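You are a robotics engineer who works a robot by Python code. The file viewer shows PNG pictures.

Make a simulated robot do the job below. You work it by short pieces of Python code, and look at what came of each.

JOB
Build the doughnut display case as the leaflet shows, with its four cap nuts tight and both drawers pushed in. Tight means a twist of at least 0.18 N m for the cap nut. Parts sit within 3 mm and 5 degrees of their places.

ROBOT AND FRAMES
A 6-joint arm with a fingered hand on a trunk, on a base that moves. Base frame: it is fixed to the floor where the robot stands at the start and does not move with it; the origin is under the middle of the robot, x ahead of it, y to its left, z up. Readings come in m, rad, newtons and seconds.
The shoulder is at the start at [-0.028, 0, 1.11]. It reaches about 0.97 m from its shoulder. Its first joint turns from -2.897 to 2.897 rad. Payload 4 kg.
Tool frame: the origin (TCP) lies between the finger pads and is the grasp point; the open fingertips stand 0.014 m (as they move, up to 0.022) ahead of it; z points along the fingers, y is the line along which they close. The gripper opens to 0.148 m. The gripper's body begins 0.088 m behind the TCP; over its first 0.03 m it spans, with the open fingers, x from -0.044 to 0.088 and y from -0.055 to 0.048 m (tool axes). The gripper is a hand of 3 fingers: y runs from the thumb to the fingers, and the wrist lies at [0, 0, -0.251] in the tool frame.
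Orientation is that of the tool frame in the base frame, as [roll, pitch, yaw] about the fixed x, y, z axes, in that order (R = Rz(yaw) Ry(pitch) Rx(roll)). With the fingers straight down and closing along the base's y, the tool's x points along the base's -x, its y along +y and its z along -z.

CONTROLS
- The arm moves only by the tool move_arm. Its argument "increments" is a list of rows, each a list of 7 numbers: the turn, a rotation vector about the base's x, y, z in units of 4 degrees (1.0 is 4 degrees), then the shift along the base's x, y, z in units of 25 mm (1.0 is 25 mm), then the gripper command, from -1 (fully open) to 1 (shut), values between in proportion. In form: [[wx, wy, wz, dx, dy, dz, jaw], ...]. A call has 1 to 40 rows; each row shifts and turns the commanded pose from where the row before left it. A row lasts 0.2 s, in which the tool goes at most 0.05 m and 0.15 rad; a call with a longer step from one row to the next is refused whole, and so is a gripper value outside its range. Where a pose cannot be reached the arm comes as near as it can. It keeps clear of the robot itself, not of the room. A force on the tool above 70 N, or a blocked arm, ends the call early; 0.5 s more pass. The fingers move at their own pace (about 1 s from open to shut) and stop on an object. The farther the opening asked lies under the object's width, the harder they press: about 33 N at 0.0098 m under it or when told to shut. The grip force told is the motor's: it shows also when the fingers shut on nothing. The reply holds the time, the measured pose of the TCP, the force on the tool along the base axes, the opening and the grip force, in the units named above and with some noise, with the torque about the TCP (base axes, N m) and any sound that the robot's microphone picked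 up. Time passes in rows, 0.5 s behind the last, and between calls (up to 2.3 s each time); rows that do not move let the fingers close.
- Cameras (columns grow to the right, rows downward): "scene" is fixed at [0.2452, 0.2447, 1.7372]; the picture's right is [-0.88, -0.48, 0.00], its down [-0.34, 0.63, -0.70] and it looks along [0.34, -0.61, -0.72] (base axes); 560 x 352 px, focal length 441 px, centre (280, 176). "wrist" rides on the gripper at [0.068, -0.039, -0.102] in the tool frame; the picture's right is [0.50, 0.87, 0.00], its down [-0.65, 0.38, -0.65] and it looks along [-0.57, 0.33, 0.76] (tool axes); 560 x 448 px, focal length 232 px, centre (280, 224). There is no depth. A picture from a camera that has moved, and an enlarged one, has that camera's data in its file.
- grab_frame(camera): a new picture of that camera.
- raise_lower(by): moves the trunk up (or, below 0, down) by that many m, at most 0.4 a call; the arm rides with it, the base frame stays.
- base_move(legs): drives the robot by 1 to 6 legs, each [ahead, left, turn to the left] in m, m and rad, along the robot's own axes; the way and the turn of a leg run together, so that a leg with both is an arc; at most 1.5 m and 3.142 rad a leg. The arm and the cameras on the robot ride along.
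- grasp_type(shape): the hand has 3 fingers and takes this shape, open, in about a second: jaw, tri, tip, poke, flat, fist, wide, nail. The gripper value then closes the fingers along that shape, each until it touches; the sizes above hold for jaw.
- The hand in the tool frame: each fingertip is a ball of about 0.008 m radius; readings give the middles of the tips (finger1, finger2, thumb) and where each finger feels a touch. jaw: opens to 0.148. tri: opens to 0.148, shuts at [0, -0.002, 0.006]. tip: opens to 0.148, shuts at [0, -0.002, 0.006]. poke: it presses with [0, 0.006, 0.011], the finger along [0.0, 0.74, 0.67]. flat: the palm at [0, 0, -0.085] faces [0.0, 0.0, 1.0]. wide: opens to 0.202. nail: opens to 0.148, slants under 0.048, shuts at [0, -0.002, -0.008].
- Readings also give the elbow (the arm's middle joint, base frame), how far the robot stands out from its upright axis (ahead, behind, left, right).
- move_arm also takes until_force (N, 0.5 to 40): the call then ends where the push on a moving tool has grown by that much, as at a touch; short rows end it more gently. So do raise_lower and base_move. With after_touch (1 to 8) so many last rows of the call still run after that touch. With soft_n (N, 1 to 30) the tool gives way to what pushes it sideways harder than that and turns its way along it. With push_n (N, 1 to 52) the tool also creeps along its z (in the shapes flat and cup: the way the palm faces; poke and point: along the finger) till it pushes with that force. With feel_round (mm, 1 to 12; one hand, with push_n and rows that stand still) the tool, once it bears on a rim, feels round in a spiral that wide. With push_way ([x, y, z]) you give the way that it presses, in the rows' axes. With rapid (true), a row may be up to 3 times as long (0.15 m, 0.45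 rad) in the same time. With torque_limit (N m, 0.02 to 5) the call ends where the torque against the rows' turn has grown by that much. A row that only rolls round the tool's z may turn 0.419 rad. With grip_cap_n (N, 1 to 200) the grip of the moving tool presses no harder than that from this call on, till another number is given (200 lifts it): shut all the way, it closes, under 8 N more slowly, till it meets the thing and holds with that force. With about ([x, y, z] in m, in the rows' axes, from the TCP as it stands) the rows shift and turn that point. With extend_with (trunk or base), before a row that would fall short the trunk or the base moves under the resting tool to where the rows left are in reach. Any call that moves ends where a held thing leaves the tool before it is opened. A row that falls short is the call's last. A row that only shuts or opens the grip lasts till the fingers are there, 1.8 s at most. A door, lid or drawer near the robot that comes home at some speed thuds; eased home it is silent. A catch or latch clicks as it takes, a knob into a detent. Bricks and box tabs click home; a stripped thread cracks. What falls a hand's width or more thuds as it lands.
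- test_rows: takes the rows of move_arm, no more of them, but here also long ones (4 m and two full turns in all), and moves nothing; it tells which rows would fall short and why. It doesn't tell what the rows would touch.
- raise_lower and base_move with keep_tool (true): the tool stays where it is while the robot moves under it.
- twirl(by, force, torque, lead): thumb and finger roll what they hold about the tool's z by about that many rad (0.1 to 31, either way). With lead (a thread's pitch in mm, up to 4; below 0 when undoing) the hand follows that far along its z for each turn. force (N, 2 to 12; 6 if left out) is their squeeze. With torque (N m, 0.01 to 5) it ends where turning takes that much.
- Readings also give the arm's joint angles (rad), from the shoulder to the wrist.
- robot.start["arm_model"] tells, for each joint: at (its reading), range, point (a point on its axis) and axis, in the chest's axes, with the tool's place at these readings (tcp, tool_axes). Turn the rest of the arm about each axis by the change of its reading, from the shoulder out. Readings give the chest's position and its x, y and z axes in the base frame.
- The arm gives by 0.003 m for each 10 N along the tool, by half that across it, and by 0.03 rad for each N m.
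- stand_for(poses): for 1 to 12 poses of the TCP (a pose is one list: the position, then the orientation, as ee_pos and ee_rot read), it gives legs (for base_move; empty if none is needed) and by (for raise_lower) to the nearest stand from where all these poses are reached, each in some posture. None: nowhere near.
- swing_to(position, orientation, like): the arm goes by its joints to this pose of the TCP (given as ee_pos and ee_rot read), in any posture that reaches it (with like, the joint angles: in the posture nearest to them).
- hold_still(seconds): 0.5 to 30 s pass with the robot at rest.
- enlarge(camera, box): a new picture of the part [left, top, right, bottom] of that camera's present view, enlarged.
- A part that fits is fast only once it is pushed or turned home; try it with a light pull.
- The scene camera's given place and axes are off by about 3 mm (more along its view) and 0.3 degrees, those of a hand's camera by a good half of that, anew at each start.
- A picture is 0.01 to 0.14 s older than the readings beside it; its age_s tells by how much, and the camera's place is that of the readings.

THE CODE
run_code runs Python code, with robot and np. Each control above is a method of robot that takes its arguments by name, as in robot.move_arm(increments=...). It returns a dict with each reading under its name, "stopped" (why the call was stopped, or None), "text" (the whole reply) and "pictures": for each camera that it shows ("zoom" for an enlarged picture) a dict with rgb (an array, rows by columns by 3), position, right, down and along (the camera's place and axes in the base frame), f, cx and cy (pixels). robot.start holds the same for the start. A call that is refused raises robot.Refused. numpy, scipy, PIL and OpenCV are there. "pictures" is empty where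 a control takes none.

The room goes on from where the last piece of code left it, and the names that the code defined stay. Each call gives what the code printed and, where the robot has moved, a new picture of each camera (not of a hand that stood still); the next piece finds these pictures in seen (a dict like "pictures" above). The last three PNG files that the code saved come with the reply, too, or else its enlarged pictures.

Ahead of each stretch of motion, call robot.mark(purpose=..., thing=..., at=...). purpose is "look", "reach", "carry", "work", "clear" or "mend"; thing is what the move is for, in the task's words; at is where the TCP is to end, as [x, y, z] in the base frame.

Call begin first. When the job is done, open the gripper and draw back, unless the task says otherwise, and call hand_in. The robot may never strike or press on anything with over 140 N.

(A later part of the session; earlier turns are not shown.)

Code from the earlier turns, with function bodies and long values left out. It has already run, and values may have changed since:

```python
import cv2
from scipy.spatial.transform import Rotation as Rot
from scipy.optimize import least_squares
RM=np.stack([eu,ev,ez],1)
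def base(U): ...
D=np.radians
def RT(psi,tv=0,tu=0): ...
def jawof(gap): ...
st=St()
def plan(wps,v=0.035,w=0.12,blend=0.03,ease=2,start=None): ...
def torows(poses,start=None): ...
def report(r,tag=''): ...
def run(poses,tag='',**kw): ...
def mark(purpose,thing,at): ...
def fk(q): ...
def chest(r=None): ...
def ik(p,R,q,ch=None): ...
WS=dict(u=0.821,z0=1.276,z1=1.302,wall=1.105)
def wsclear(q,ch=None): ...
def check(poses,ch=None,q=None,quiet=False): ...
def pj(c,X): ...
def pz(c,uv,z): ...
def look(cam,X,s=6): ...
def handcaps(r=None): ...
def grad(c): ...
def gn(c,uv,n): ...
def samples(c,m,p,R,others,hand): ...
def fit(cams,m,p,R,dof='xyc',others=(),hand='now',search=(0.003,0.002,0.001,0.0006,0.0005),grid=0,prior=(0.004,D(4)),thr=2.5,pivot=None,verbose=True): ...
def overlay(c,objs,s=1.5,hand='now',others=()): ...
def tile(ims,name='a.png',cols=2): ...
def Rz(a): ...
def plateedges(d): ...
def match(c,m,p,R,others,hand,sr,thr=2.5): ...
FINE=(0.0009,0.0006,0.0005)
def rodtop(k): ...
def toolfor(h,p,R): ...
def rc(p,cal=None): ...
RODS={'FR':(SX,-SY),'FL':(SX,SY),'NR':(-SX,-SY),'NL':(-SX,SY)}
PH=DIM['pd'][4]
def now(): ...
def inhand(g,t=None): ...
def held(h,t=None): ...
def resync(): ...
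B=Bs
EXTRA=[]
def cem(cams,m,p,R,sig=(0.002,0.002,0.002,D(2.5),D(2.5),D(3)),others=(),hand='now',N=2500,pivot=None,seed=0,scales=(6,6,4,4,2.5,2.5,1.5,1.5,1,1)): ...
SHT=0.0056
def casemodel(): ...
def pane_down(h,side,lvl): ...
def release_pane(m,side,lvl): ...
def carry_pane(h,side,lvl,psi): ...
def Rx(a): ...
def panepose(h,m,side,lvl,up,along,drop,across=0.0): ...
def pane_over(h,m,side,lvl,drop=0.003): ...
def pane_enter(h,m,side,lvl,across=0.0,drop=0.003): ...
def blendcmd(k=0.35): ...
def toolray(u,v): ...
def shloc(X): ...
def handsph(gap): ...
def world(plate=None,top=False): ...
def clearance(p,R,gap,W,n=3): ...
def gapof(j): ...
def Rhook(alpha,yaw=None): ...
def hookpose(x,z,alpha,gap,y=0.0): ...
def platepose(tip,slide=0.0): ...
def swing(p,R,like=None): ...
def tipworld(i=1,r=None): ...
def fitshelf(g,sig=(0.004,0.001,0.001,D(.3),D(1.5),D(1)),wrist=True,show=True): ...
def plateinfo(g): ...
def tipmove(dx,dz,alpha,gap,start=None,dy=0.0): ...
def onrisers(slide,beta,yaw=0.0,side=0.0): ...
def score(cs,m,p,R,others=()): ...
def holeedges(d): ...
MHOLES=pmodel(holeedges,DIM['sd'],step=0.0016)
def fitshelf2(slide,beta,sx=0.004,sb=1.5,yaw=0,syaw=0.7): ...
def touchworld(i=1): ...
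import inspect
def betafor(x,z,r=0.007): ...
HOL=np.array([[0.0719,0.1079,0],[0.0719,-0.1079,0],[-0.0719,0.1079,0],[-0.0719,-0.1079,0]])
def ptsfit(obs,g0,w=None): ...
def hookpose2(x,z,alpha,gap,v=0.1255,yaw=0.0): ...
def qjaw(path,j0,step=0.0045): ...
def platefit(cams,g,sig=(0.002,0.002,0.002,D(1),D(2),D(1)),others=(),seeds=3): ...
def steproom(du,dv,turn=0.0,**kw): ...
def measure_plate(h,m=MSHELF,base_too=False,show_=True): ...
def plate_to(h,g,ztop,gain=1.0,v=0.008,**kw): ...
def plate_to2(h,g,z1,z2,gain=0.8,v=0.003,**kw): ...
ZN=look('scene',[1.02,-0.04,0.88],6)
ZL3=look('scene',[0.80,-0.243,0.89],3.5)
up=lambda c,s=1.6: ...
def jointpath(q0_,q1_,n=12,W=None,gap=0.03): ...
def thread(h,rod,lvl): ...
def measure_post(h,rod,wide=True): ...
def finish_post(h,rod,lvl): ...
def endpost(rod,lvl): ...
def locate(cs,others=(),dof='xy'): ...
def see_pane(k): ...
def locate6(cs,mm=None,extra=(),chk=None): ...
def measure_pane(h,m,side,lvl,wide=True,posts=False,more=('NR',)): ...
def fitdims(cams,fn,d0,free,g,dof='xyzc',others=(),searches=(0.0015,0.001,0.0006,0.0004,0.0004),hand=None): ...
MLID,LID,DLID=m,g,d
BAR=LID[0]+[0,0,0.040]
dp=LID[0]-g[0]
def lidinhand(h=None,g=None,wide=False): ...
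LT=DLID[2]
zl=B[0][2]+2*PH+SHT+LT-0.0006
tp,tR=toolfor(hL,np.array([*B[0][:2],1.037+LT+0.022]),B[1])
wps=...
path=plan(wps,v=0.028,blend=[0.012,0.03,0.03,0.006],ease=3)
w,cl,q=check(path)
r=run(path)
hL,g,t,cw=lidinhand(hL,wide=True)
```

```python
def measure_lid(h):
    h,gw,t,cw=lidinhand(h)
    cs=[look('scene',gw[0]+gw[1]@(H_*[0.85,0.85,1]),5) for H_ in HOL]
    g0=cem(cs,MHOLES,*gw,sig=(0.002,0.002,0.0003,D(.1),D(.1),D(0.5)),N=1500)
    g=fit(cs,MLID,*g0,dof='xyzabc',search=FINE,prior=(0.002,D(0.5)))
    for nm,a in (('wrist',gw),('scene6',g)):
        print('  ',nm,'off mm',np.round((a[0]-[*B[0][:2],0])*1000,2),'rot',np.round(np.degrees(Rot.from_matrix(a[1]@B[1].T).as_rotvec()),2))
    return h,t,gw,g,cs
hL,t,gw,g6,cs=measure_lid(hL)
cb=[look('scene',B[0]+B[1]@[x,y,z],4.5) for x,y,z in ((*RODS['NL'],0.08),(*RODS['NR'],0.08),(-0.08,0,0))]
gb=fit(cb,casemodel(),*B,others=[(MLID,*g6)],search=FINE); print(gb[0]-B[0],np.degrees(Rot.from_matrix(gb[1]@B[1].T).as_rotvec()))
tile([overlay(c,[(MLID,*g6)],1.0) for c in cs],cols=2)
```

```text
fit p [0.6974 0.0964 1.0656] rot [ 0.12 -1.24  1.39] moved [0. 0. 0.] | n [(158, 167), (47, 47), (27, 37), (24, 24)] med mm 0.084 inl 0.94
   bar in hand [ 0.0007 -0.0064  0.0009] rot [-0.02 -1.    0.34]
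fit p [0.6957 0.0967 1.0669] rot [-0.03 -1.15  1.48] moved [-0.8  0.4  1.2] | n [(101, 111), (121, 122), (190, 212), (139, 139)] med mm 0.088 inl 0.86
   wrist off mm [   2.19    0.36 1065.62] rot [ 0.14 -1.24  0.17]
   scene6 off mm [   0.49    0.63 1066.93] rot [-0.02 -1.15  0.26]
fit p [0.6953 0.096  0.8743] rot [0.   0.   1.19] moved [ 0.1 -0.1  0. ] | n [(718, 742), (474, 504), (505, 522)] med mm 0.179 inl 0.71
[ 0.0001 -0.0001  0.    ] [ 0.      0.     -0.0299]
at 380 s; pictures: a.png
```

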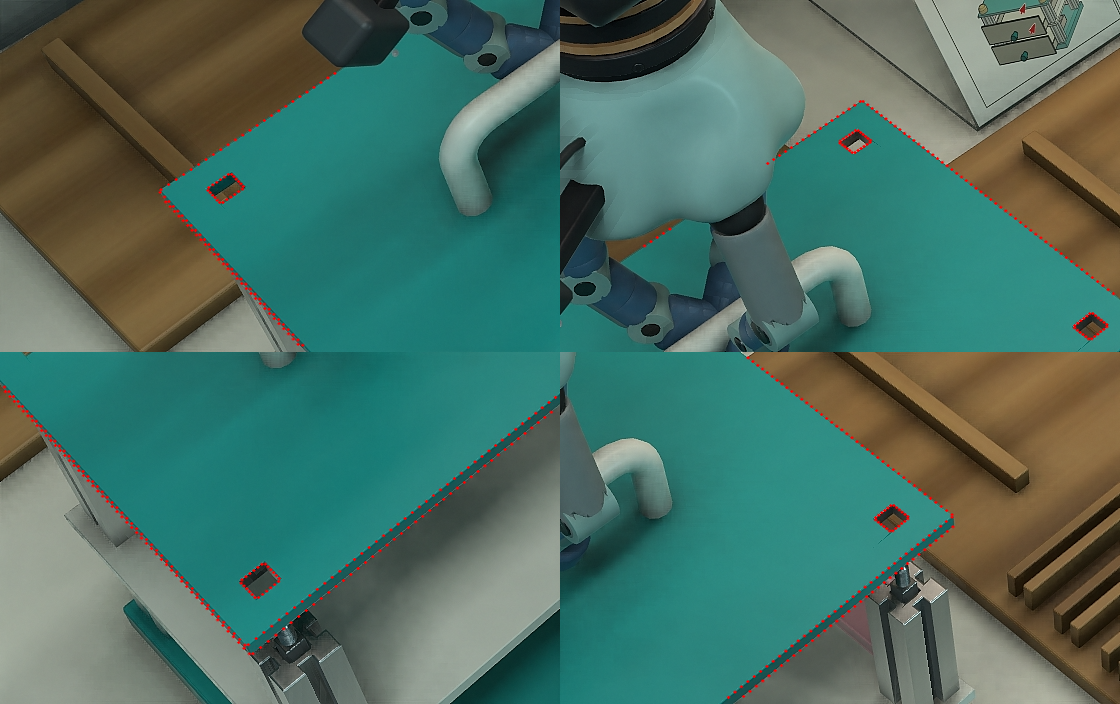

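```python
r=plate_to(hL,g6,1.0475,gain=0.9)
hL,t,gw,g6,cs=measure_lid(hL)
cz=[look('scene',g6[0]+g6[1]@H_,12) for H_ in HOL]
tile([overlay(c,[(MLID,*g6)],1.0) for c in cz],cols=2)
```

```text
t 381.1 stop None | pos [0.7048 0.0942 1.0888] err mm [ 3.3 -1.4  0.5] rot err deg [-0.07 -0.22  0.07] | F [-1.2 -0.2 -2.9] T [0.01 0.   0.04] | gap 0.0096 grip 33.4
     touch: [-, -, [0.0001, -0.0113, 0.0033]] / joints allow a turn about the tool's z of: [2.793, -2.967]
fit p [0.6976 0.096  1.0455] rot [-0.22 -0.27  1.43] moved [0.  0.  0.1] | n [(158, 166), (47, 47), (27, 34), (24, 24)] med mm 0.088 inl 0.93
   bar in hand [ 0.0007 -0.0063  0.0008] rot [-0.12 -0.87  0.39]
fit p [0.6965 0.0961 1.0471] rot [-0.49 -0.23  1.52] moved [-0.9  0.4  1.5] | n [(103, 113), (123, 124), (204, 218), (140, 141)] med mm 0.087 inl 0.83
   wrist off mm [   2.42   -0.06 1045.48] rot [-0.22 -0.27  0.21]
   scene6 off mm [   1.29    0.01 1047.12] rot [-0.48 -0.23  0.3 ]
at 381 s; pictures: scene, wrist, a.png
```

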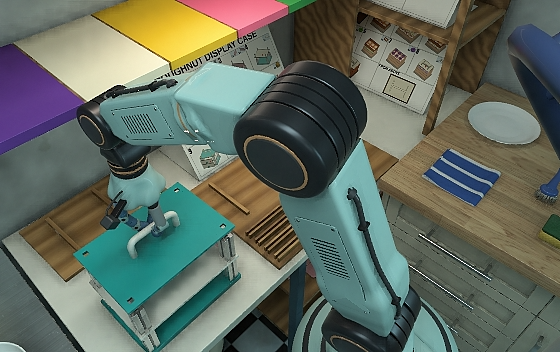

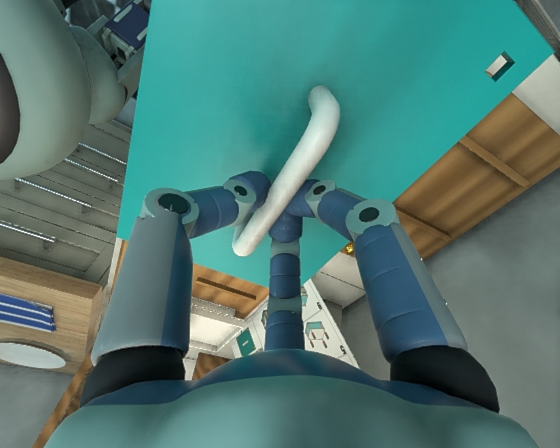

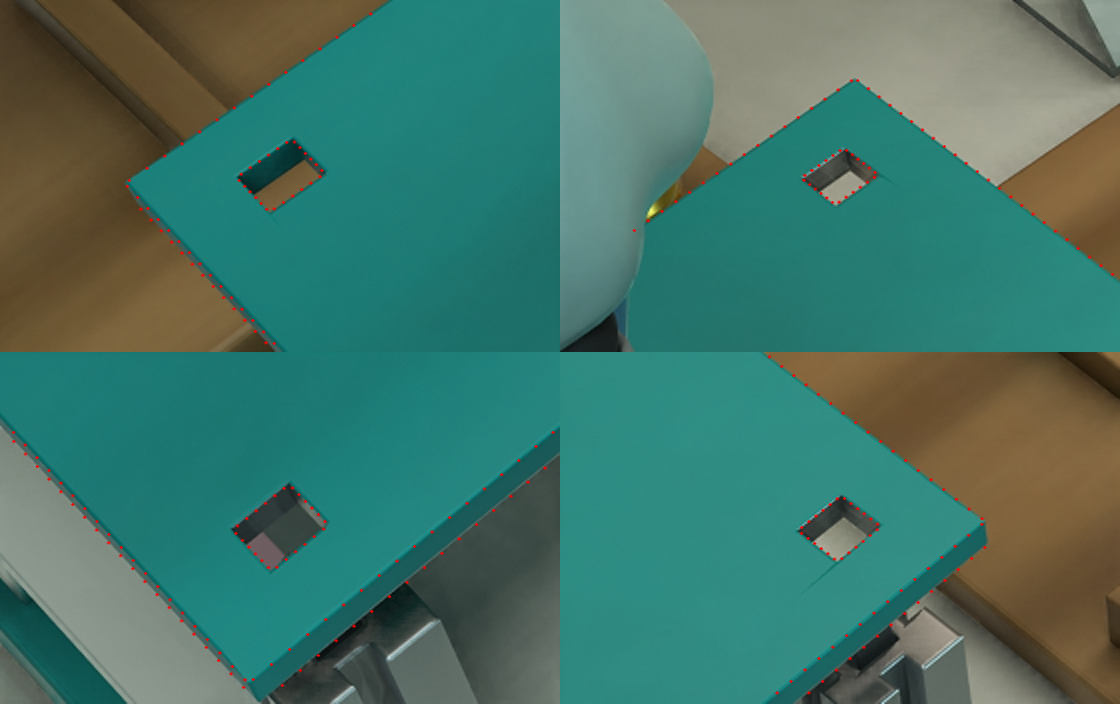

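```python
cz=[look('scene',g6[0]+g6[1]@H_,6) for H_ in HOL]
m,gh,d=fitdims(cz+cs,plateedges,DLID,[0,1,2,5],g6,dof='xyzabc',searches=(0.001,0.0006,0.0004,0.0004))
print(np.round((gh[0]-[*B[0][:2],0])*1000,2),np.round(np.degrees(Rot.from_matrix(gh[1]@B[1].T).as_rotvec()),2))
g1=fit(cz,MHOLES,*g6,dof='xyzabc',search=FINE,prior=(0.003,D(0.5))); print(np.round((g1[0]-[*B[0][:2],0])*1000,2))
g1=fit(cz,MHOLES,g6[0],gw[1],dof='xyzc',search=FINE,prior=(0.003,D(0.5))); print(np.round((g1[0]-[*B[0][:2],0])*1000,2))
tile([overlay(c,[(m,*gh)],1.0) for c in cz],cols=2)
```

```text
p [0.6966 0.096  1.0469] rot [-0.54 -0.13  1.46] dims [0.0888 0.1248 0.0053 0.0719 0.1078 0.0049] med 0.065 inl 0.88
[   1.45   -0.03 1046.92] [-0.54 -0.14  0.24]
fit p [0.6966 0.096  1.0468] rot [-0.51 -0.11  1.46] moved [ 0.2 -0.1 -0.3] | n [(44, 44), (44, 44), (44, 44), (44, 44)] med mm 0.103 inl 0.98
[   1.46   -0.12 1046.78]
fit p [0.6962 0.096  1.0473] rot [-0.22 -0.27  1.58] moved [-0.2 -0.1  0.2] | n [(44, 44), (44, 44), (44, 44), (44, 44)] med mm 0.143 inl 0.74
[   1.07   -0.04 1047.34]
at 381 s; pictures: a.png
```

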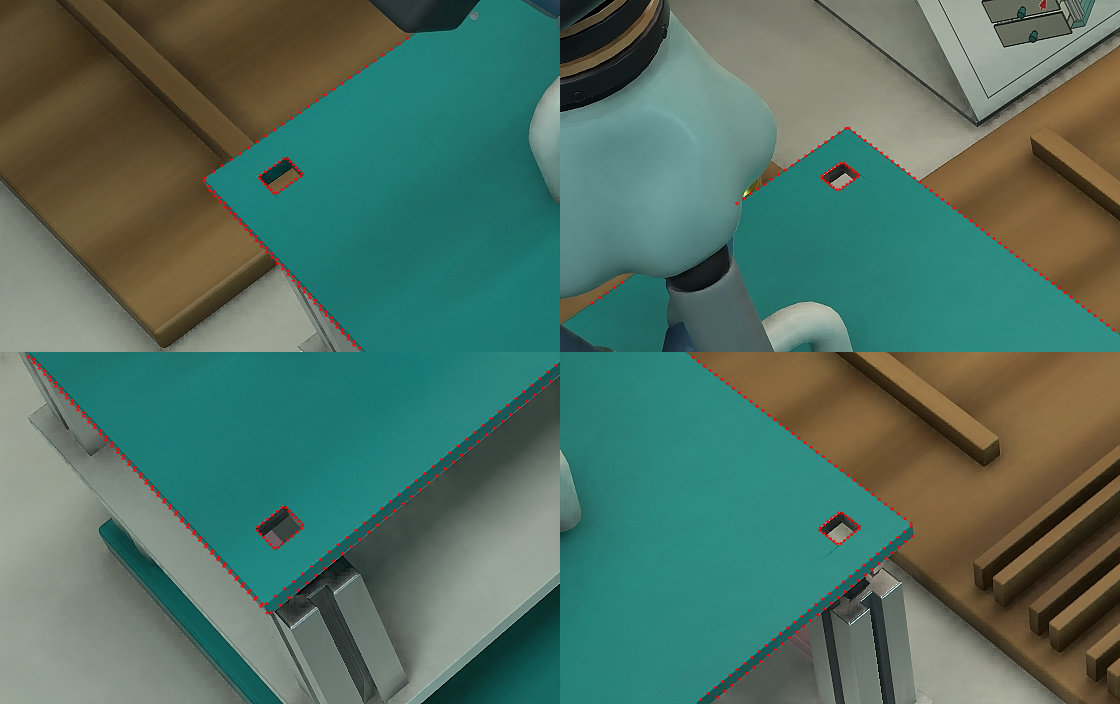

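```python
g6=(gh[0]-[0.0004,0,0],gh[1])
r=plate_to2(hL,g6,1.0445,1.0335,gain=0.75,until_force=3)
hL2,t,gw,g6,cs=measure_lid(hL)
cz=[look('scene',g6[0]+g6[1]@H_,12) for H_ in HOL]
tile([overlay(c,[(MLID,*g6)],1.0) for c in cz],cols=2)
```

```text
t 382.6 stop None | pos [0.7021 0.0937 1.0757] err mm [ 0.4 -1.8  1.5] rot err deg [0.19 0.17 0.2 ] | F [ 0.   0.  -2.7] T [-0.01 -0.01 -0.01] | gap 0.0096 grip 33.2
     touch: [-, -, [0.0001, -0.0122, 0.0039]] / joints allow a turn about the tool's z of: [2.793, -2.967]
fit p [0.6957 0.0948 1.0348] rot [-0.1   0.03  1.39] moved [ 0.1 -0.1  0.1] | n [(159, 169), (47, 47), (29, 39), (24, 24)] med mm 0.099 inl 0.92
   bar in hand [ 0.0008 -0.0062  0.0007] rot [-0.34 -0.9   0.37]
fit p [0.6943 0.0953 1.0351] rot [-0.06 -0.01  1.53] moved [-0.3  0.1  0.5] | n [(98, 112), (121, 121), (213, 224), (141, 141)] med mm 0.085 inl 0.85
   wrist off mm [   0.57   -1.32 1034.81] rot [-0.1   0.03  0.17]
   scene6 off mm [  -0.87   -0.79 1035.08] rot [-0.06 -0.01  0.31]
at 383 s; pictures: scene, wrist, a.png
```

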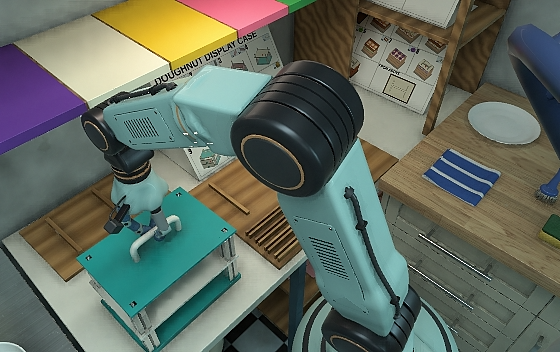

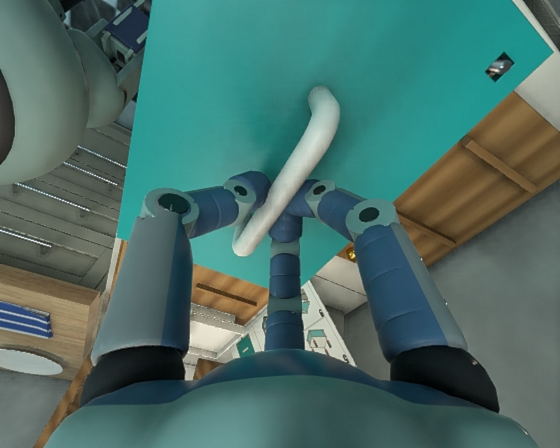

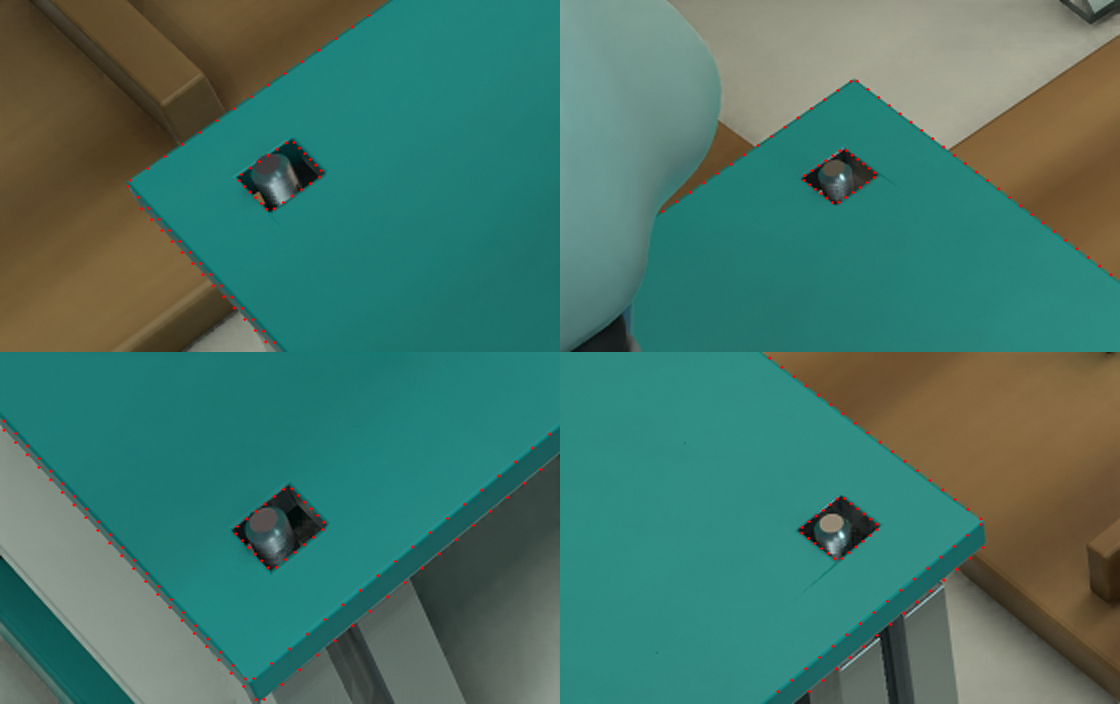

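```python
g6=(g6[0]-[0.0003,0,0],g6[1]); hL=hL2
r=plate_to2(hL,g6,1.0335,1.0232,gain=0.65,v=0.0025,until_force=6)
hL2,t,gw,g6,cs=measure_lid(hL)
cz=[look('scene',g6[0]+g6[1]@H_,12) for H_ in HOL]
tile([overlay(c,[(MLID,*g6)],1.0) for c in cz],cols=2)
```

```text
t 384.0 stop None | pos [0.7037 0.0946 1.0677] err mm [ 2.8 -0.6  3.9] rot err deg [-0.14 -0.07 -0.32] | F [ 0.4 -0.8  1.5] T [ 0.02 -0.   -0.03] | gap 0.0092 grip 32.4
     touch: [-, -, [-0.0001, -0.0117, 0.0028]] / joints allow a turn about the tool's z of: [2.793, -2.967]
fit p [0.6955 0.0955 1.0255] rot [ 0.12 -0.11  1.04] moved [-0.  -0.   0.5] | n [(161, 162), (47, 47), (32, 33), (25, 25)] med mm 0.102 inl 0.85
   bar in hand [ 0.0006 -0.0063  0.0002] rot [-0.17 -1.07  0.51]
fit p [0.695  0.0957 1.0266] rot [ 0.03 -0.13  1.13] moved [-0.8  0.3  1.1] | n [(104, 111), (123, 124), (211, 221), (141, 142)] med mm 0.095 inl 0.82
   wrist off mm [   0.32   -0.57 1025.46] rot [ 0.12 -0.11 -0.18]
   scene6 off mm [  -0.19   -0.34 1026.6 ] rot [ 0.03 -0.13 -0.09]
at 384 s; pictures: scene, wrist, a.png
```

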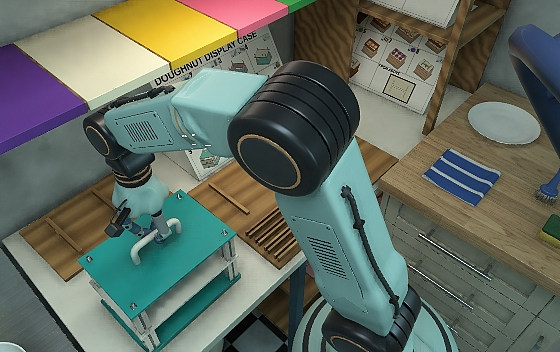

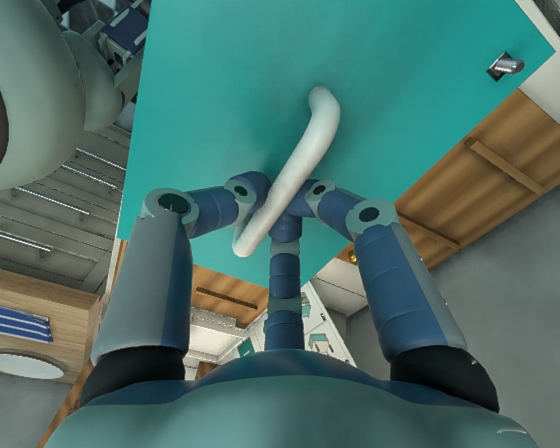

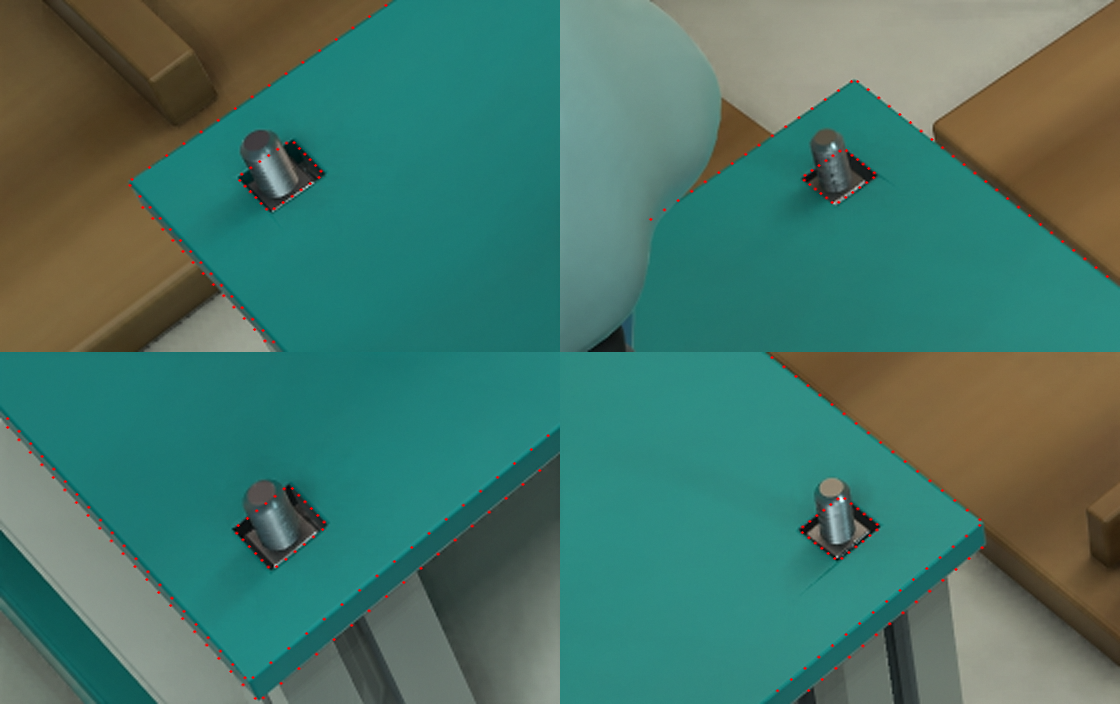

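```python
ZN2=[look('scene',X,12) for X in ([0.945,-0.046,0.88],[0.995,-0.038,0.88],[1.043,-0.04,0.88],[1.091,-0.028,0.88])]
tile([up(ZN,2.6)],cols=1)
im=robot.grab_frame(camera='scene')['pictures']['scene']
def standtest(p,R):
    return robot.stand_for(poses=[[float(x) for x in [*base(p),*Rot.from_matrix(RM@R).as_euler('xyz')]]])
for u,tl in ((0.995,0),(1.043,0),(1.043,-8),(1.091,-15)):
    s=standtest(np.array([u,-0.04,0.887]),RT(0,tl)); print(u,tl,s.get('text') if s else s)
```

```text
0.995 0 legs: [[0.0, 0.0, 1.047]]
by: -0.1
1.043 0 legs: None
by: None
1.043 -8 legs: None
by: None
1.091 -15 legs: None
by: None
at 384 s; pictures: scene, wrist, a.png
```

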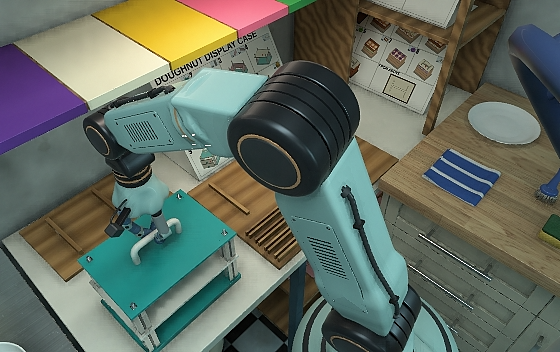

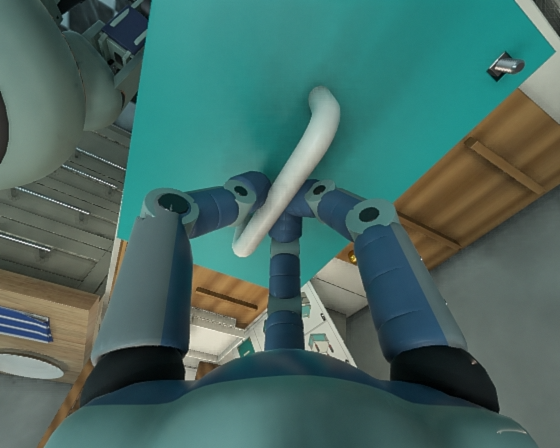

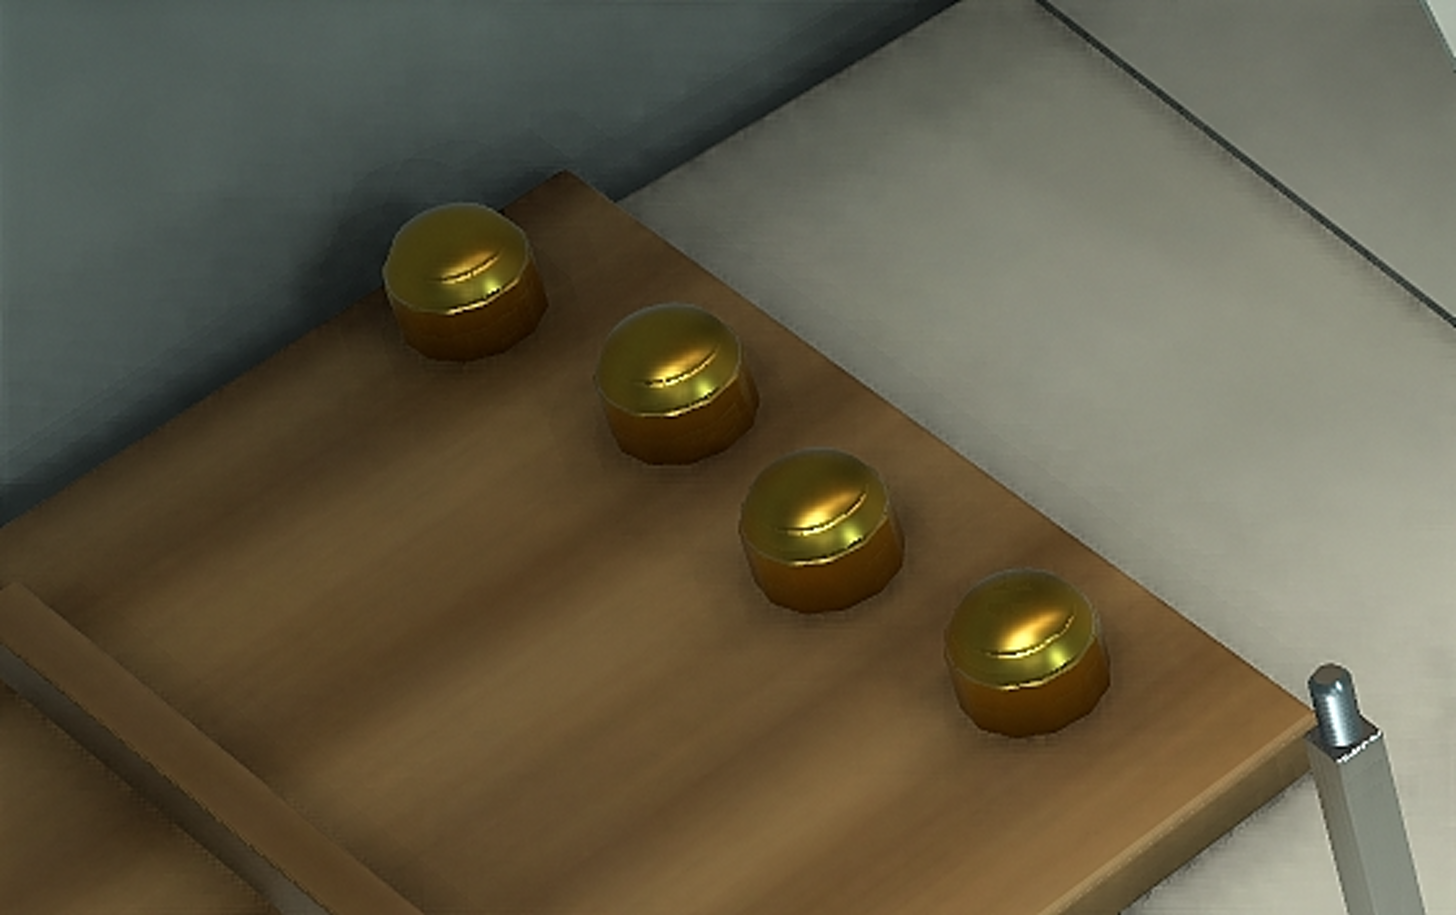

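```python
ND=np.array([0.0137,0.013,0.006])   # radius, height of the sides, height of the dome; origin: middle of the foot
def nutpts(o,d,spec=None,rim=True):
    R_,H_,E_=d
    if spec is None:
        spec=[]; az=np.arctan2(o[1],o[0]); dist=np.hypot(o[0],o[1]); half=np.arccos(min(R_/dist,1)) if dist>R_ else 0
        if half>0.2:
            spec+=[('b',a,0) for a in az+np.linspace(-1,1,24)*half*0.92]
            spec+=[('s',az+s*half,f_) for s in (-1,1) for f_ in np.linspace(0.15,0.85,6)]
        for a in np.linspace(0,2*np.pi,48,endpoint=False):
            e=np.array([np.cos(a),np.sin(a),0]); 
            if rim and abs((a-az+np.pi)%(2*np.pi)-np.pi)<half*0.95: spec.append(('t',a,0))
            th=np.linspace(0.02,1.5,80); X=e*R_*np.cos(th)[:,None]+np.c_[0*th,0*th,H_+E_*np.sin(th)]; N=e*(np.cos(th)/R_)[:,None]+np.c_[0*th,0*th,np.sin(th)/E_]
            s=((o-X)*N).sum(1); k=np.where((s[:-1]<0)&(s[1:]>=0))[0]
            if len(k): spec.append(('d',a,th[k[0]]))
    P_=[];T_=[]
    for k,a,f_ in spec:
        e=np.array([np.cos(a),np.sin(a),0]); t_=np.array([-e[1],e[0],0])
        if k=='b': P_.append(e*R_);T_.append(t_)
        elif k=='t': P_.append(e*R_+[0,0,H_]);T_.append(t_)
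        elif k=='s': P_.append(e*R_+[0,0,H_*f_]);T_.append([0,0,1.])
        else:
            X=e*R_*np.cos(f_)+[0,0,H_+E_*np.sin(f_)]; N=e*np.cos(f_)/R_+[0,0,np.sin(f_)/E_]; t2=np.cross(N,o-X); P_.append(X);T_.append(t2/np.linalg.norm(t2))
    return dict(pts=np.array(P_),tan=np.array(T_),boxes=[]),spec
def fitnut(cams,p,R,dof='xy',free=(),d0=None,searches=(0.002,0.0015,0.001,0.0007,0.0005),grid=0,prior=(0.003,D(3)),others=(),verbose=True):
    d0=ND if d0 is None else d0; ax=['xyzabc'.index(k) for k in dof]; free=list(free); x=np.zeros(len(ax)+len(free)); hand=handcaps(); p=np.array(p,float); pv=R@[0,0,0.009]
    def unp(x):
        f_=np.zeros(6); f_[ax]=x[:len(ax)]; d=d0.copy(); d[free]+=x[len(ax):]; dR=Rot.from_rotvec(f_[3:]).as_matrix(); return p+f_[:3]+pv-dR@pv,dR@R,d
    if grid:
        g_=np.arange(-grid,grid+1e-9,0.0005); DX=np.array([[a,b,0] for a in g_ for b in g_]); tot=np.zeros(len(DX))
        for c in cams:
            grad(c); m,_=nutpts(R.T@(c['o']-p),d0); idx,uv,n,z=samples(c,m,p,R,others,c.get('hand',hand))
            if len(idx): tot+=np.minimum(gn(c,pj(c,(m['pts'][idx]@R.T+p)[None]+DX[:,None]),n[None]),9).sum(1)
        x[:2]=DX[tot.argmax(),:2]; searches=[s for s in searches if s<=0.001]
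    for sr in searches:
        pp,RR,d=unp(x); M=[]
        for c in cams:
            o=RR.T@(c['o']-pp); m,spec=nutpts(o,d); a=match(c,m,pp,RR,others,c.get('hand',hand),sr)
            if a is not None and len(a[0]): M.append((c,o,[spec[i] for i in a[0]],m['pts'][a[0]],a))
        def f_(x):
            pp,RR,d=unp(x); return np.concatenate([((pj(c,(nutpts(o,d,sp)[0]['pts'] if free else P_)@RR.T+pp)-t)*n).sum(1)*s/0.0002 for c,o,sp,P_,(i,t,n,s) in M]+[x/np.array([prior[0] if a<3 else prior[1] for a in ax]+[0.003]*len(free))])
        s=least_squares(f_,x,loss='cauchy',x_scale=[0.001 if a<3 else 0.02 for a in ax]+[0.001]*len(free)); x=s.x
    pp,RR,d=unp(x); res=s.fun[:-len(x)]*0.2
    if verbose: print('   nut',pp,'axis',np.round(np.degrees(RR[:2,2]),2),'dims',np.round(d,4) if free else '','n',[len(a[2]) for a in M],'med',round(float(np.median(np.abs(res))),3),'inl',round(float((np.abs(res)<0.3).mean()),2))
    return pp,RR,d
def nutover(c,p,R,s=1.0,d=None): return overlay(c,[(nutpts(R.T@(c['o']-p),ND if d is None else d)[0],p,R)],s)
NUT=[];ds=[]
for uv in ((1030,686),(824,561),(677,415),(467,312)):
    p=pz(ZN,np.array(uv)/2.6,0.870); p,R,d=fitnut([ZN],p,np.eye(3),free=(0,1,2),grid=0.002); NUT.append(p); ds.append(d)
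ND=np.median(ds,0); NUT=[fitnut([ZN],p,np.eye(3))[0] for p in NUT]; print(ND)
im=overlay(ZN,[(nutpts(ZN['o']-p,ND)[0],p,np.eye(3)) for p in NUT],2.6); tile([im[150:780,330:1150]],cols=1)
print('board corners',pz(ZN,np.array([566,170])/2.6,0.870),pz(ZN,np.array([1310,715])/2.6,0.870),'table back',pz(ZN,np.array([950,5])/2.6,0.8595),'seam',pz(ZN,np.array([1040,2])/2.6,0.8595),pz(ZN,np.array([1450,320])/2.6,0.8595))
print('leaflet foot left',pz(ZL3,np.array([1057-896,296])/1.6,0.8595))
```

```text
nut [ 0.9472 -0.0496  0.87  ] axis [0. 0.] dims [0.0129 0.0119 0.009 ] n [74] med 0.133 inl 0.77
   nut [ 0.9965 -0.0422  0.87  ] axis [0. 0.] dims [0.0129 0.012  0.0091] n [65] med 0.083 inl 0.85
   nut [ 1.0444 -0.0449  0.87  ] axis [0. 0.] dims [0.0126 0.0119 0.0099] n [76] med 0.086 inl 0.87
   nut [ 1.0935 -0.0335  0.87  ] axis [0. 0.] dims [0.0125 0.012  0.0095] n [82] med 0.139 inl 0.88
   nut [ 0.947  -0.0495  0.87  ] axis [0. 0.] dims  n [75] med 0.161 inl 0.76
   nut [ 0.9962 -0.042   0.87  ] axis [0. 0.] dims  n [79] med 0.199 inl 0.65
   nut [ 1.0446 -0.045   0.87  ] axis [0. 0.] dims  n [76] med 0.095 inl 0.84
   nut [ 1.0937 -0.0335  0.87  ] axis [0. 0.] dims  n [82] med 0.161 inl 0.82
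[0.0127 0.0119 0.0093]
board corners [ 1.1136 -0.0656  0.87  ] [ 0.9069 -0.077   0.87  ] table back [ 1.1112 -0.1455  0.8595] seam [ 1.0995 -0.1578  0.8595] [ 0.9748 -0.1578  0.8595]
leaflet foot left [ 0.9182 -0.1586  0.8595]
at 384 s; pictures: a.png
```

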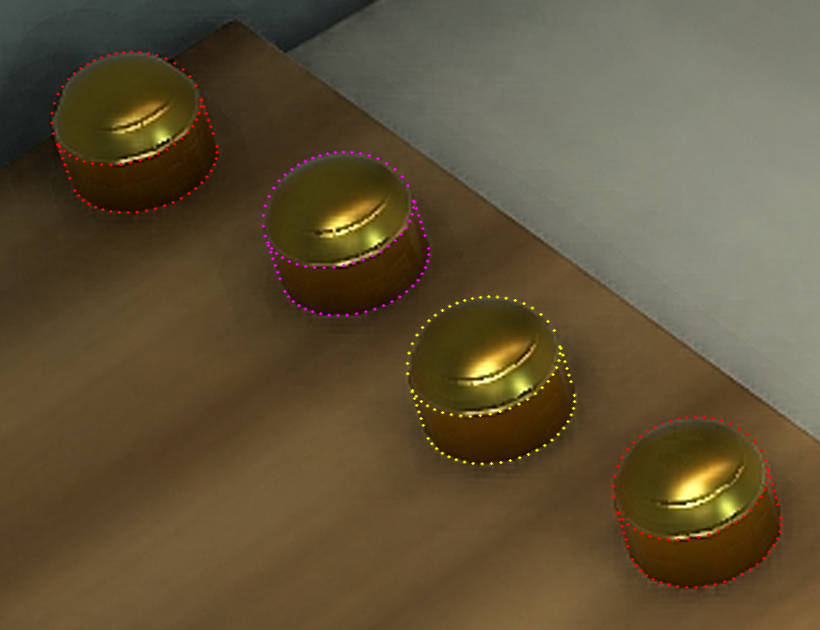

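```python
LIDP=(np.array([0.6954,0.0957,1.0256]),Rz(D(1.1))); EXTRA.append((MLID,*LIDP)); ONROD={}
def world2(nuts=()):
    W=world(); W['wall']=([1.22,0,1.0],np.eye(3),[0.1,1,1]); del W['wshelf']
    W['case']=(B[0]+[0,0,0.069],B[1],[0.0892,0.125,0.083]); W['handle']=(LIDP[0]+[0,0,0.023],LIDP[1],[0.0063,0.0565,0.0235])
    Rl=Rot.from_euler('y',D(18)).as_matrix(); W['leaflet']=(np.array([0.918,-0.36,0.86])+Rl@[0.08,0,0.19],Rl,[0.08,0.202,0.19])
    W['rboard']=([0.75,-0.37,0.872],np.eye(3),[0.17,0.245,0.011]); W['drawers']=([0.80,-0.485,0.915],np.eye(3),[0.11,0.106,0.048])
    for i in nuts: W['nut%d'%i]=(NUT[i]+[0,0,0.0095],np.eye(3),[0.012,0.012,0.0105])
    for k in ONROD: W['nut'+k]=(np.r_[rodtop(k)[:2],1.0365],np.eye(3),[0.012,0.012,0.0105])
    return W
def audit(path,W,q=None,full=False):
    q=np.array(st.r['joint angles'] if q is None else q); out=[]
    for p,R,j in path:
        q,e=ik(p,R,q); out.append((round(wsclear(q)*1000),clearance(p,R,max(gapof(j),0.02),W,1)[0],round(e,4),round(q[3],2),round(q[5],2),round(q[6],2)))
    if full: [print(np.round(p[0],3),o) for p,o in zip(path,out)]
    print('rows',len(path),'wall shelf',min(o[0] for o in out),'nearest',min(o[1] for o in out),'ik',max(o[2] for o in out),'q end',np.round(q,2)); return out,q
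q=np.array([1.6,1.0,0,0.9,0.1,1.2,0])
for i in range(4):
    for tl in range(0,35):
        R=RT(0,-tl); q1,e=ik(NUT[i]+[0,0,0.0095]-R[:,2]*0.006,R,q)
        if e<1e-4 and q1[3]>0.36: break
    print(i,tl,np.round(q1,2))
resync(); jn=jawof(0.04)
tp=NUT[0]+[0,0,0.0095+0.006]; tR=RT(0)
wps=[(st.p+[0,0,0.036],None,None),(np.array([0.735,-0.10,1.09]),tR,None),(np.array([0.775,-0.125,0.975]),tR,None),(np.array([0.87,-0.105,0.945]),tR,None),(tp+[-0.008,-0.003,0.045],tR,None),(tp+[0,0,0.03],tR,None)]
path=plan(wps,v=0.035,blend=[0.012,0.04,0.04,0.03,0.008],start=(st.p,st.R,jn)); out,q=audit(path,world2(range(4)),full=True)
```

```text
0 0 [ 1.54  1.01  0.    1.08  0.17  1.06 -0.13]
1 0 [ 1.52  1.21  0.    0.66  0.15  1.27 -0.08]
2 8 [ 1.53  1.31  0.    0.46  0.16  1.23 -0.07]
3 19 [ 1.51  1.33  0.    0.44  0.17  1.03 -0.05]
[0.702 0.095 1.077] (78, (5.7, 'handle', 'f1.2'), np.float64(0.0), np.float64(1.89), np.float64(1.07), np.float64(0.11))
[0.702 0.093 1.097] (79, (15.1, 'handle', 'f1.2'), np.float64(0.0), np.float64(1.86), np.float64(1.13), np.float64(0.11))
[0.707 0.065 1.1  ] (74, (16.6, 'handle', 'f2.2'), np.float64(0.0), np.float64(1.86), np.float64(1.13), np.float64(0.04))
[0.712 0.032 1.098] (69, (14.0, 'handle', 'f2.2'), np.float64(0.0), np.float64(1.87), np.float64(1.13), np.float64(-0.03))
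[ 0.718 -0.001  1.096] (64, (29.4, 'handle', 'f0.2'), np.float64(0.0), np.float64(1.86), np.float64(1.12), np.float64(-0.11))
[ 0.724 -0.033  1.094] (59, (48.9, 'rodFR', 'f0.2'), np.float64(0.0), np.float64(1.85), np.float64(1.11), np.float64(-0.18))
[ 0.729 -0.066  1.092] (54, (51.2, 'rodFR', 'f0.2'), np.float64(0.0), np.float64(1.83), np.float64(1.11), np.float64(-0.25))
[ 0.736 -0.091  1.082] (48, (55.4, 'case', 'f0.2'), np.float64(0.0), np.float64(1.82), np.float64(1.09), np.float64(-0.3))
[ 0.745 -0.106  1.06 ] (34, (53.0, 'case', 'f0.2'), np.float64(0.0), np.float64(1.81), np.float64(1.04), np.float64(-0.33))
[ 0.756 -0.113  1.03 ] (23, (46.1, 'case', 'f0.1'), np.float64(0.0), np.float64(1.82), np.float64(0.98), np.float64(-0.34))
[ 0.767 -0.119  1.   ] (18, (37.8, 'x7', 'f0.0'), np.float64(0.0), np.float64(1.81), np.float64(0.92), np.float64(-0.35))
[ 0.786 -0.121  0.977] (21, (43.2, 'case', 'f0.0'), np.float64(0.0), np.float64(1.76), np.float64(0.89), np.float64(-0.35))
[ 0.813 -0.117  0.963] (13, (26.3, 'rodFR', 'cam'), np.float64(0.0), np.float64(1.67), np.float64(0.9), np.float64(-0.32))
[ 0.844 -0.11   0.953] (3, (22.3, 'case', 'cam'), np.float64(0.0), np.float64(1.55), np.float64(0.94), np.float64(-0.29))
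[ 0.874 -0.1    0.945] (-4, (33.6, 'case', 'cam'), np.float64(0.0), np.float64(1.43), np.float64(0.98), np.float64(-0.25))
[ 0.9   -0.082  0.939] (-7, (29.4, 'leaflet', 'f1.0'), np.float64(0.0), np.float64(1.31), np.float64(1.03), np.float64(-0.2))
[ 0.926 -0.062  0.933] (-7, (29.1, 'nut0', 'f0.2'), np.float64(0.0), np.float64(1.18), np.float64(1.08), np.float64(-0.16))
[ 0.942 -0.052  0.925] (-4, (22.8, 'nut0', 'f0.2'), np.float64(0.0), np.float64(1.09), np.float64(1.11), np.float64(-0.13))
[ 0.947 -0.05   0.916] (4, (15.1, 'nut0', 'f0.2'), np.float64(0.0), np.float64(1.07), np.float64(1.11), np.float64(-0.13))
rows 19 wall shelf -7 nearest (5.7, 'handle', 'f1.2') ik 0.0 q end [ 1.55  0.97  0.    1.07  0.16  1.11 -0.13]
at 384 s; pictures: none, as the robot has not moved
```

```python
def canreach(p,R):
    pm_=np.array([0.8,-0.11,0.95]); t=robot.test_rows(increments=torows([(pm_,R,0),(p,R,0)]))['text']; return t
for i,tls in ((0,(0,)),(1,(0,2,4)),(2,(8,10,12,14)),(3,(19,21,23,25))):
    for tl in tls:
        R=RT(0,-tl); p=NUT[i]+[0,0,0.0095]-R[:,2]*0.006; q1,e=ik(p,R,q); print(i,tl,round(q1[3],2),round(wsclear(q1),3),canreach(p,R).split('\n')[0][:200])
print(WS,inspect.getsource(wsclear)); print(np.round(fk(q)[2]@chest()[1].T+chest()[0],3))
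```

```text
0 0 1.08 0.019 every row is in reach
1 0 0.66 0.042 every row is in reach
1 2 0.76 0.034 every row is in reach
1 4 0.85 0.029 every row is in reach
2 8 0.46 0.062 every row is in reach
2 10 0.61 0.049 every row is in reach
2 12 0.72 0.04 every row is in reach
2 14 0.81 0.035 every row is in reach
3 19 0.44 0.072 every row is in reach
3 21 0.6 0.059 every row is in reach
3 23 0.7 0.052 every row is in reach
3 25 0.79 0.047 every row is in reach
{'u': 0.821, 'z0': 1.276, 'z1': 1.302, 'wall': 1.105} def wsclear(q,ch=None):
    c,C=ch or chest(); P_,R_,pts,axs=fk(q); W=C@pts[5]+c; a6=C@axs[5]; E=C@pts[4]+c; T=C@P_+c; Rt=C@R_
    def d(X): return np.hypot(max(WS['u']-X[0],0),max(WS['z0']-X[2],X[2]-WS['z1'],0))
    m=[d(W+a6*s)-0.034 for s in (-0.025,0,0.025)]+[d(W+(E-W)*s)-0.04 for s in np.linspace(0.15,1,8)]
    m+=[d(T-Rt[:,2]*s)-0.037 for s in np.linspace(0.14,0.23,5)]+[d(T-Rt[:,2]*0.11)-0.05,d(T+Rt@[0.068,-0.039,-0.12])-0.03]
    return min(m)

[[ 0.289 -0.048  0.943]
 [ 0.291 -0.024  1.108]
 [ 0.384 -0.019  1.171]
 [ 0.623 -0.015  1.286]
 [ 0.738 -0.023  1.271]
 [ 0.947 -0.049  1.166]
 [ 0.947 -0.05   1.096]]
at 384 s; pictures: scene, wrist
```

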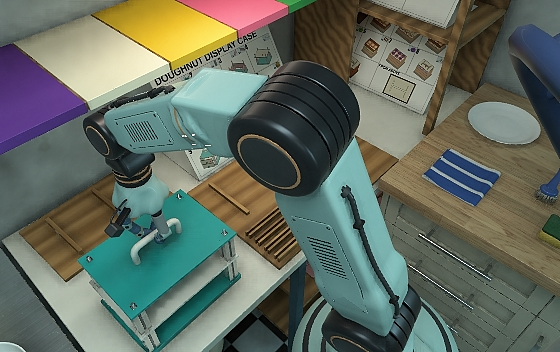

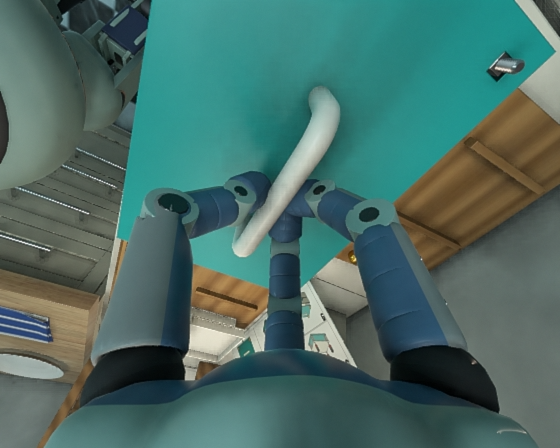

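```python
c0,C0=chest(); pts=fk(st.r['joint angles'])[2]@C0.T+c0; axs=fk(st.r['joint angles'])[3]@C0.T
c=look('scene',(pts[5]+pts[4])/2,2.2); im=up(c,2.4)
ax=(pts[4]-pts[5])/np.linalg.norm(pts[4]-pts[5]); upv=np.cross(axs[5],ax); upv*=np.sign(upv[2]); side=np.cross(ax,upv)
for s in np.linspace(0,1,6):
    X=pts[5]+(pts[4]-pts[5])*s
    for a in np.linspace(0,2*np.pi,40):
        u=pj(c,X+0.04*(upv*np.cos(a)+side*np.sin(a)))*2.4; cv2.circle(im,(int(u[0]),int(u[1])),1,(255,0,0),-1)
    u=pj(c,X+0.04*upv)*2.4; cv2.circle(im,(int(u[0]),int(u[1])),3,(255,255,0),-1)
for v_ in np.linspace(-0.4,0.4,120):
    for z in (1.276,1.302):
        u=pj(c,[0.821,v_,z])*2.4; cv2.circle(im,(int(u[0]),int(u[1])),1,(0,0,255),-1)
tile([im],cols=1)
```

```text
at 384 s; pictures: a.png
```

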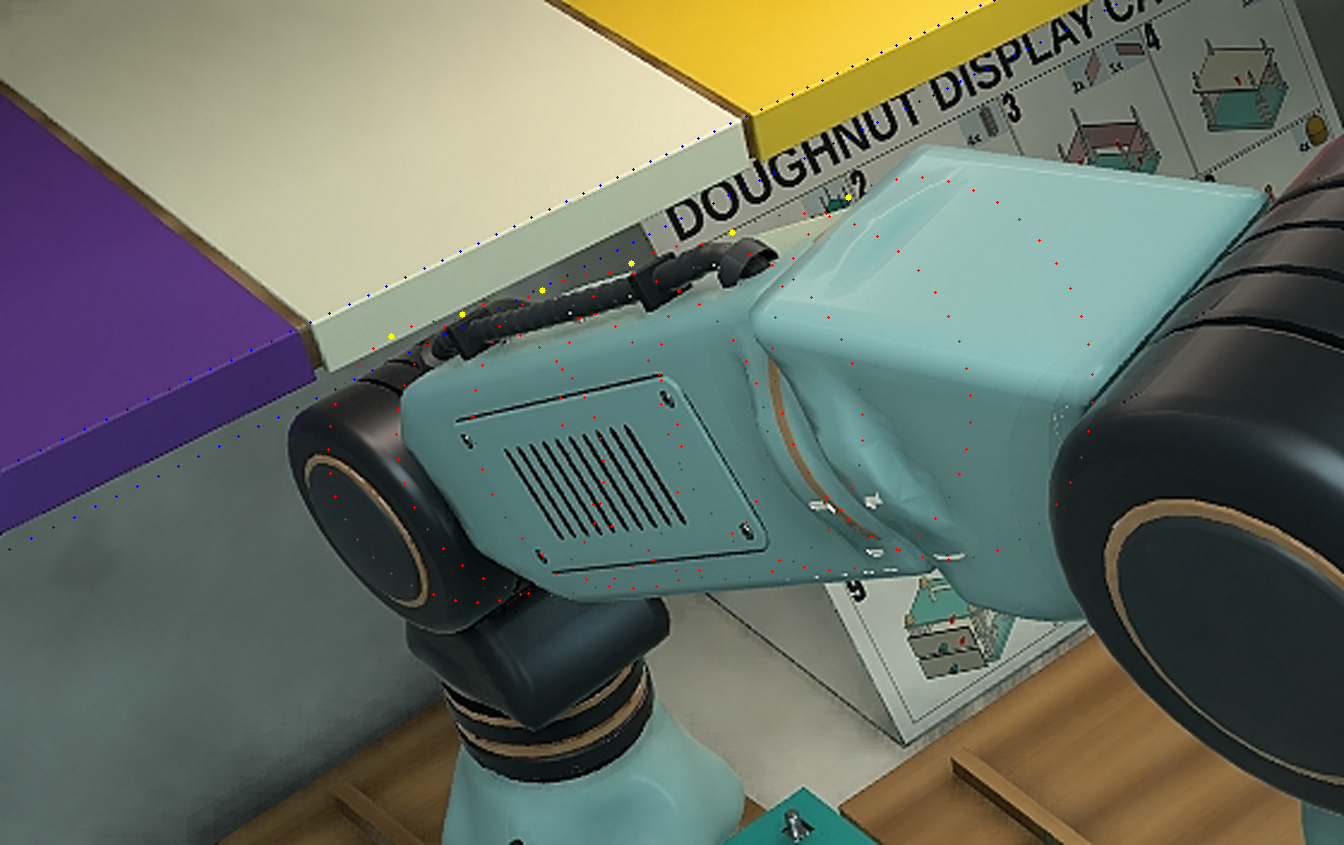

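```python
jn=jawof(0.044); GZ=0.011
def nuttarget(i,psi,tl=0):
    R=RT(psi,-tl); return NUT[i]+[0,0,GZ]-R[:,2]*0.006,R
tp,tR=nuttarget(0,25)
wps=[(st.p+[0,0,0.036],None,None),(np.array([0.725,-0.10,1.095]),RT(12),None),(np.array([0.765,-0.125,0.965]),tR,None),(np.array([0.86,-0.112,0.905]),tR,None),(tp+[-0.03,-0.017,0.015],tR,None),(tp+[0,0,0.014],tR,None)]
path=plan(wps,v=0.035,blend=[0.012,0.04,0.04,0.03,0.012],start=(st.p,st.R,jn)); out,q=audit(path,world2(range(4)),full=True)
```

```text
[0.702 0.095 1.077] (79, (6.6, 'handle', 'f1.2'), np.float64(0.0), np.float64(1.89), np.float64(1.07), np.float64(0.11))
[0.702 0.092 1.098] (79, (16.4, 'handle', 'f1.2'), np.float64(0.0), np.float64(1.86), np.float64(1.13), np.float64(0.11))
[0.706 0.062 1.1  ] (76, (18.8, 'handle', 'f2.2'), np.float64(0.0), np.float64(1.86), np.float64(1.13), np.float64(0.0))
[0.71  0.027 1.099] (72, (19.8, 'handle', 'f2.2'), np.float64(0.0), np.float64(1.87), np.float64(1.13), np.float64(-0.12))
[ 0.714 -0.007  1.098] (68, (28.1, 'handle', 'f0.2'), np.float64(0.0), np.float64(1.87), np.float64(1.12), np.float64(-0.23))
[ 0.718 -0.042  1.097] (65, (54.4, 'handle', 'f0.2'), np.float64(0.0), np.float64(1.86), np.float64(1.12), np.float64(-0.35))
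[ 0.722 -0.075  1.094] (61, (56.8, 'case', 'f0.2'), np.float64(0.0), np.float64(1.85), np.float64(1.11), np.float64(-0.46))
[ 0.729 -0.098  1.08 ] (55, (54.8, 'case', 'f0.2'), np.float64(0.0), np.float64(1.84), np.float64(1.08), np.float64(-0.55))
[ 0.738 -0.108  1.052] (40, (46.9, 'case', 'f0.2'), np.float64(0.0), np.float64(1.85), np.float64(1.01), np.float64(-0.62))
[ 0.748 -0.115  1.019] (30, (36.1, 'case', 'f0.1'), np.float64(0.0), np.float64(1.85), np.float64(0.94), np.float64(-0.69))
[ 0.759 -0.12   0.987] (31, (27.0, 'x7', 'f0.0'), np.float64(0.0), np.float64(1.85), np.float64(0.88), np.float64(-0.76))
[ 0.778 -0.122  0.961] (39, (29.0, 'case', 'f0.0'), np.float64(0.0), np.float64(1.8), np.float64(0.84), np.float64(-0.79))
[ 0.804 -0.12   0.94 ] (34, (29.6, 'case', 'cam'), np.float64(0.0), np.float64(1.72), np.float64(0.84), np.float64(-0.78))
[ 0.833 -0.116  0.922] (29, (19.7, 'x7', 'cam'), np.float64(0.0), np.float64(1.61), np.float64(0.85), np.float64(-0.75))
[ 0.862 -0.107  0.908] (24, (10.8, 'rboard', 'f1.2'), np.float64(0.0), np.float64(1.5), np.float64(0.88), np.float64(-0.71))
[ 0.89  -0.088  0.903] (16, (15.0, 'case', 'cam'), np.float64(0.0), np.float64(1.38), np.float64(0.93), np.float64(-0.66))
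[ 0.917 -0.067  0.902] (11, (8.5, 'nut0', 'f0.2'), np.float64(0.0), np.float64(1.25), np.float64(1.0), np.float64(-0.61))
[ 0.937 -0.055  0.901] (12, (4.4, 'nut0', 'f1.2'), np.float64(0.0), np.float64(1.14), np.float64(1.05), np.float64(-0.58))
[ 0.947 -0.05   0.901] (11, (6.5, 'nut0', 'f1.2'), np.float64(0.0), np.float64(1.07), np.float64(1.08), np.float64(-0.56))
rows 19 wall shelf 11 nearest (4.4, 'nut0', 'f1.2') ik 0.0 q end [ 1.54  0.99  0.    1.07  0.17  1.08 -0.56]
at 384 s; pictures: none, as the robot has not moved
```

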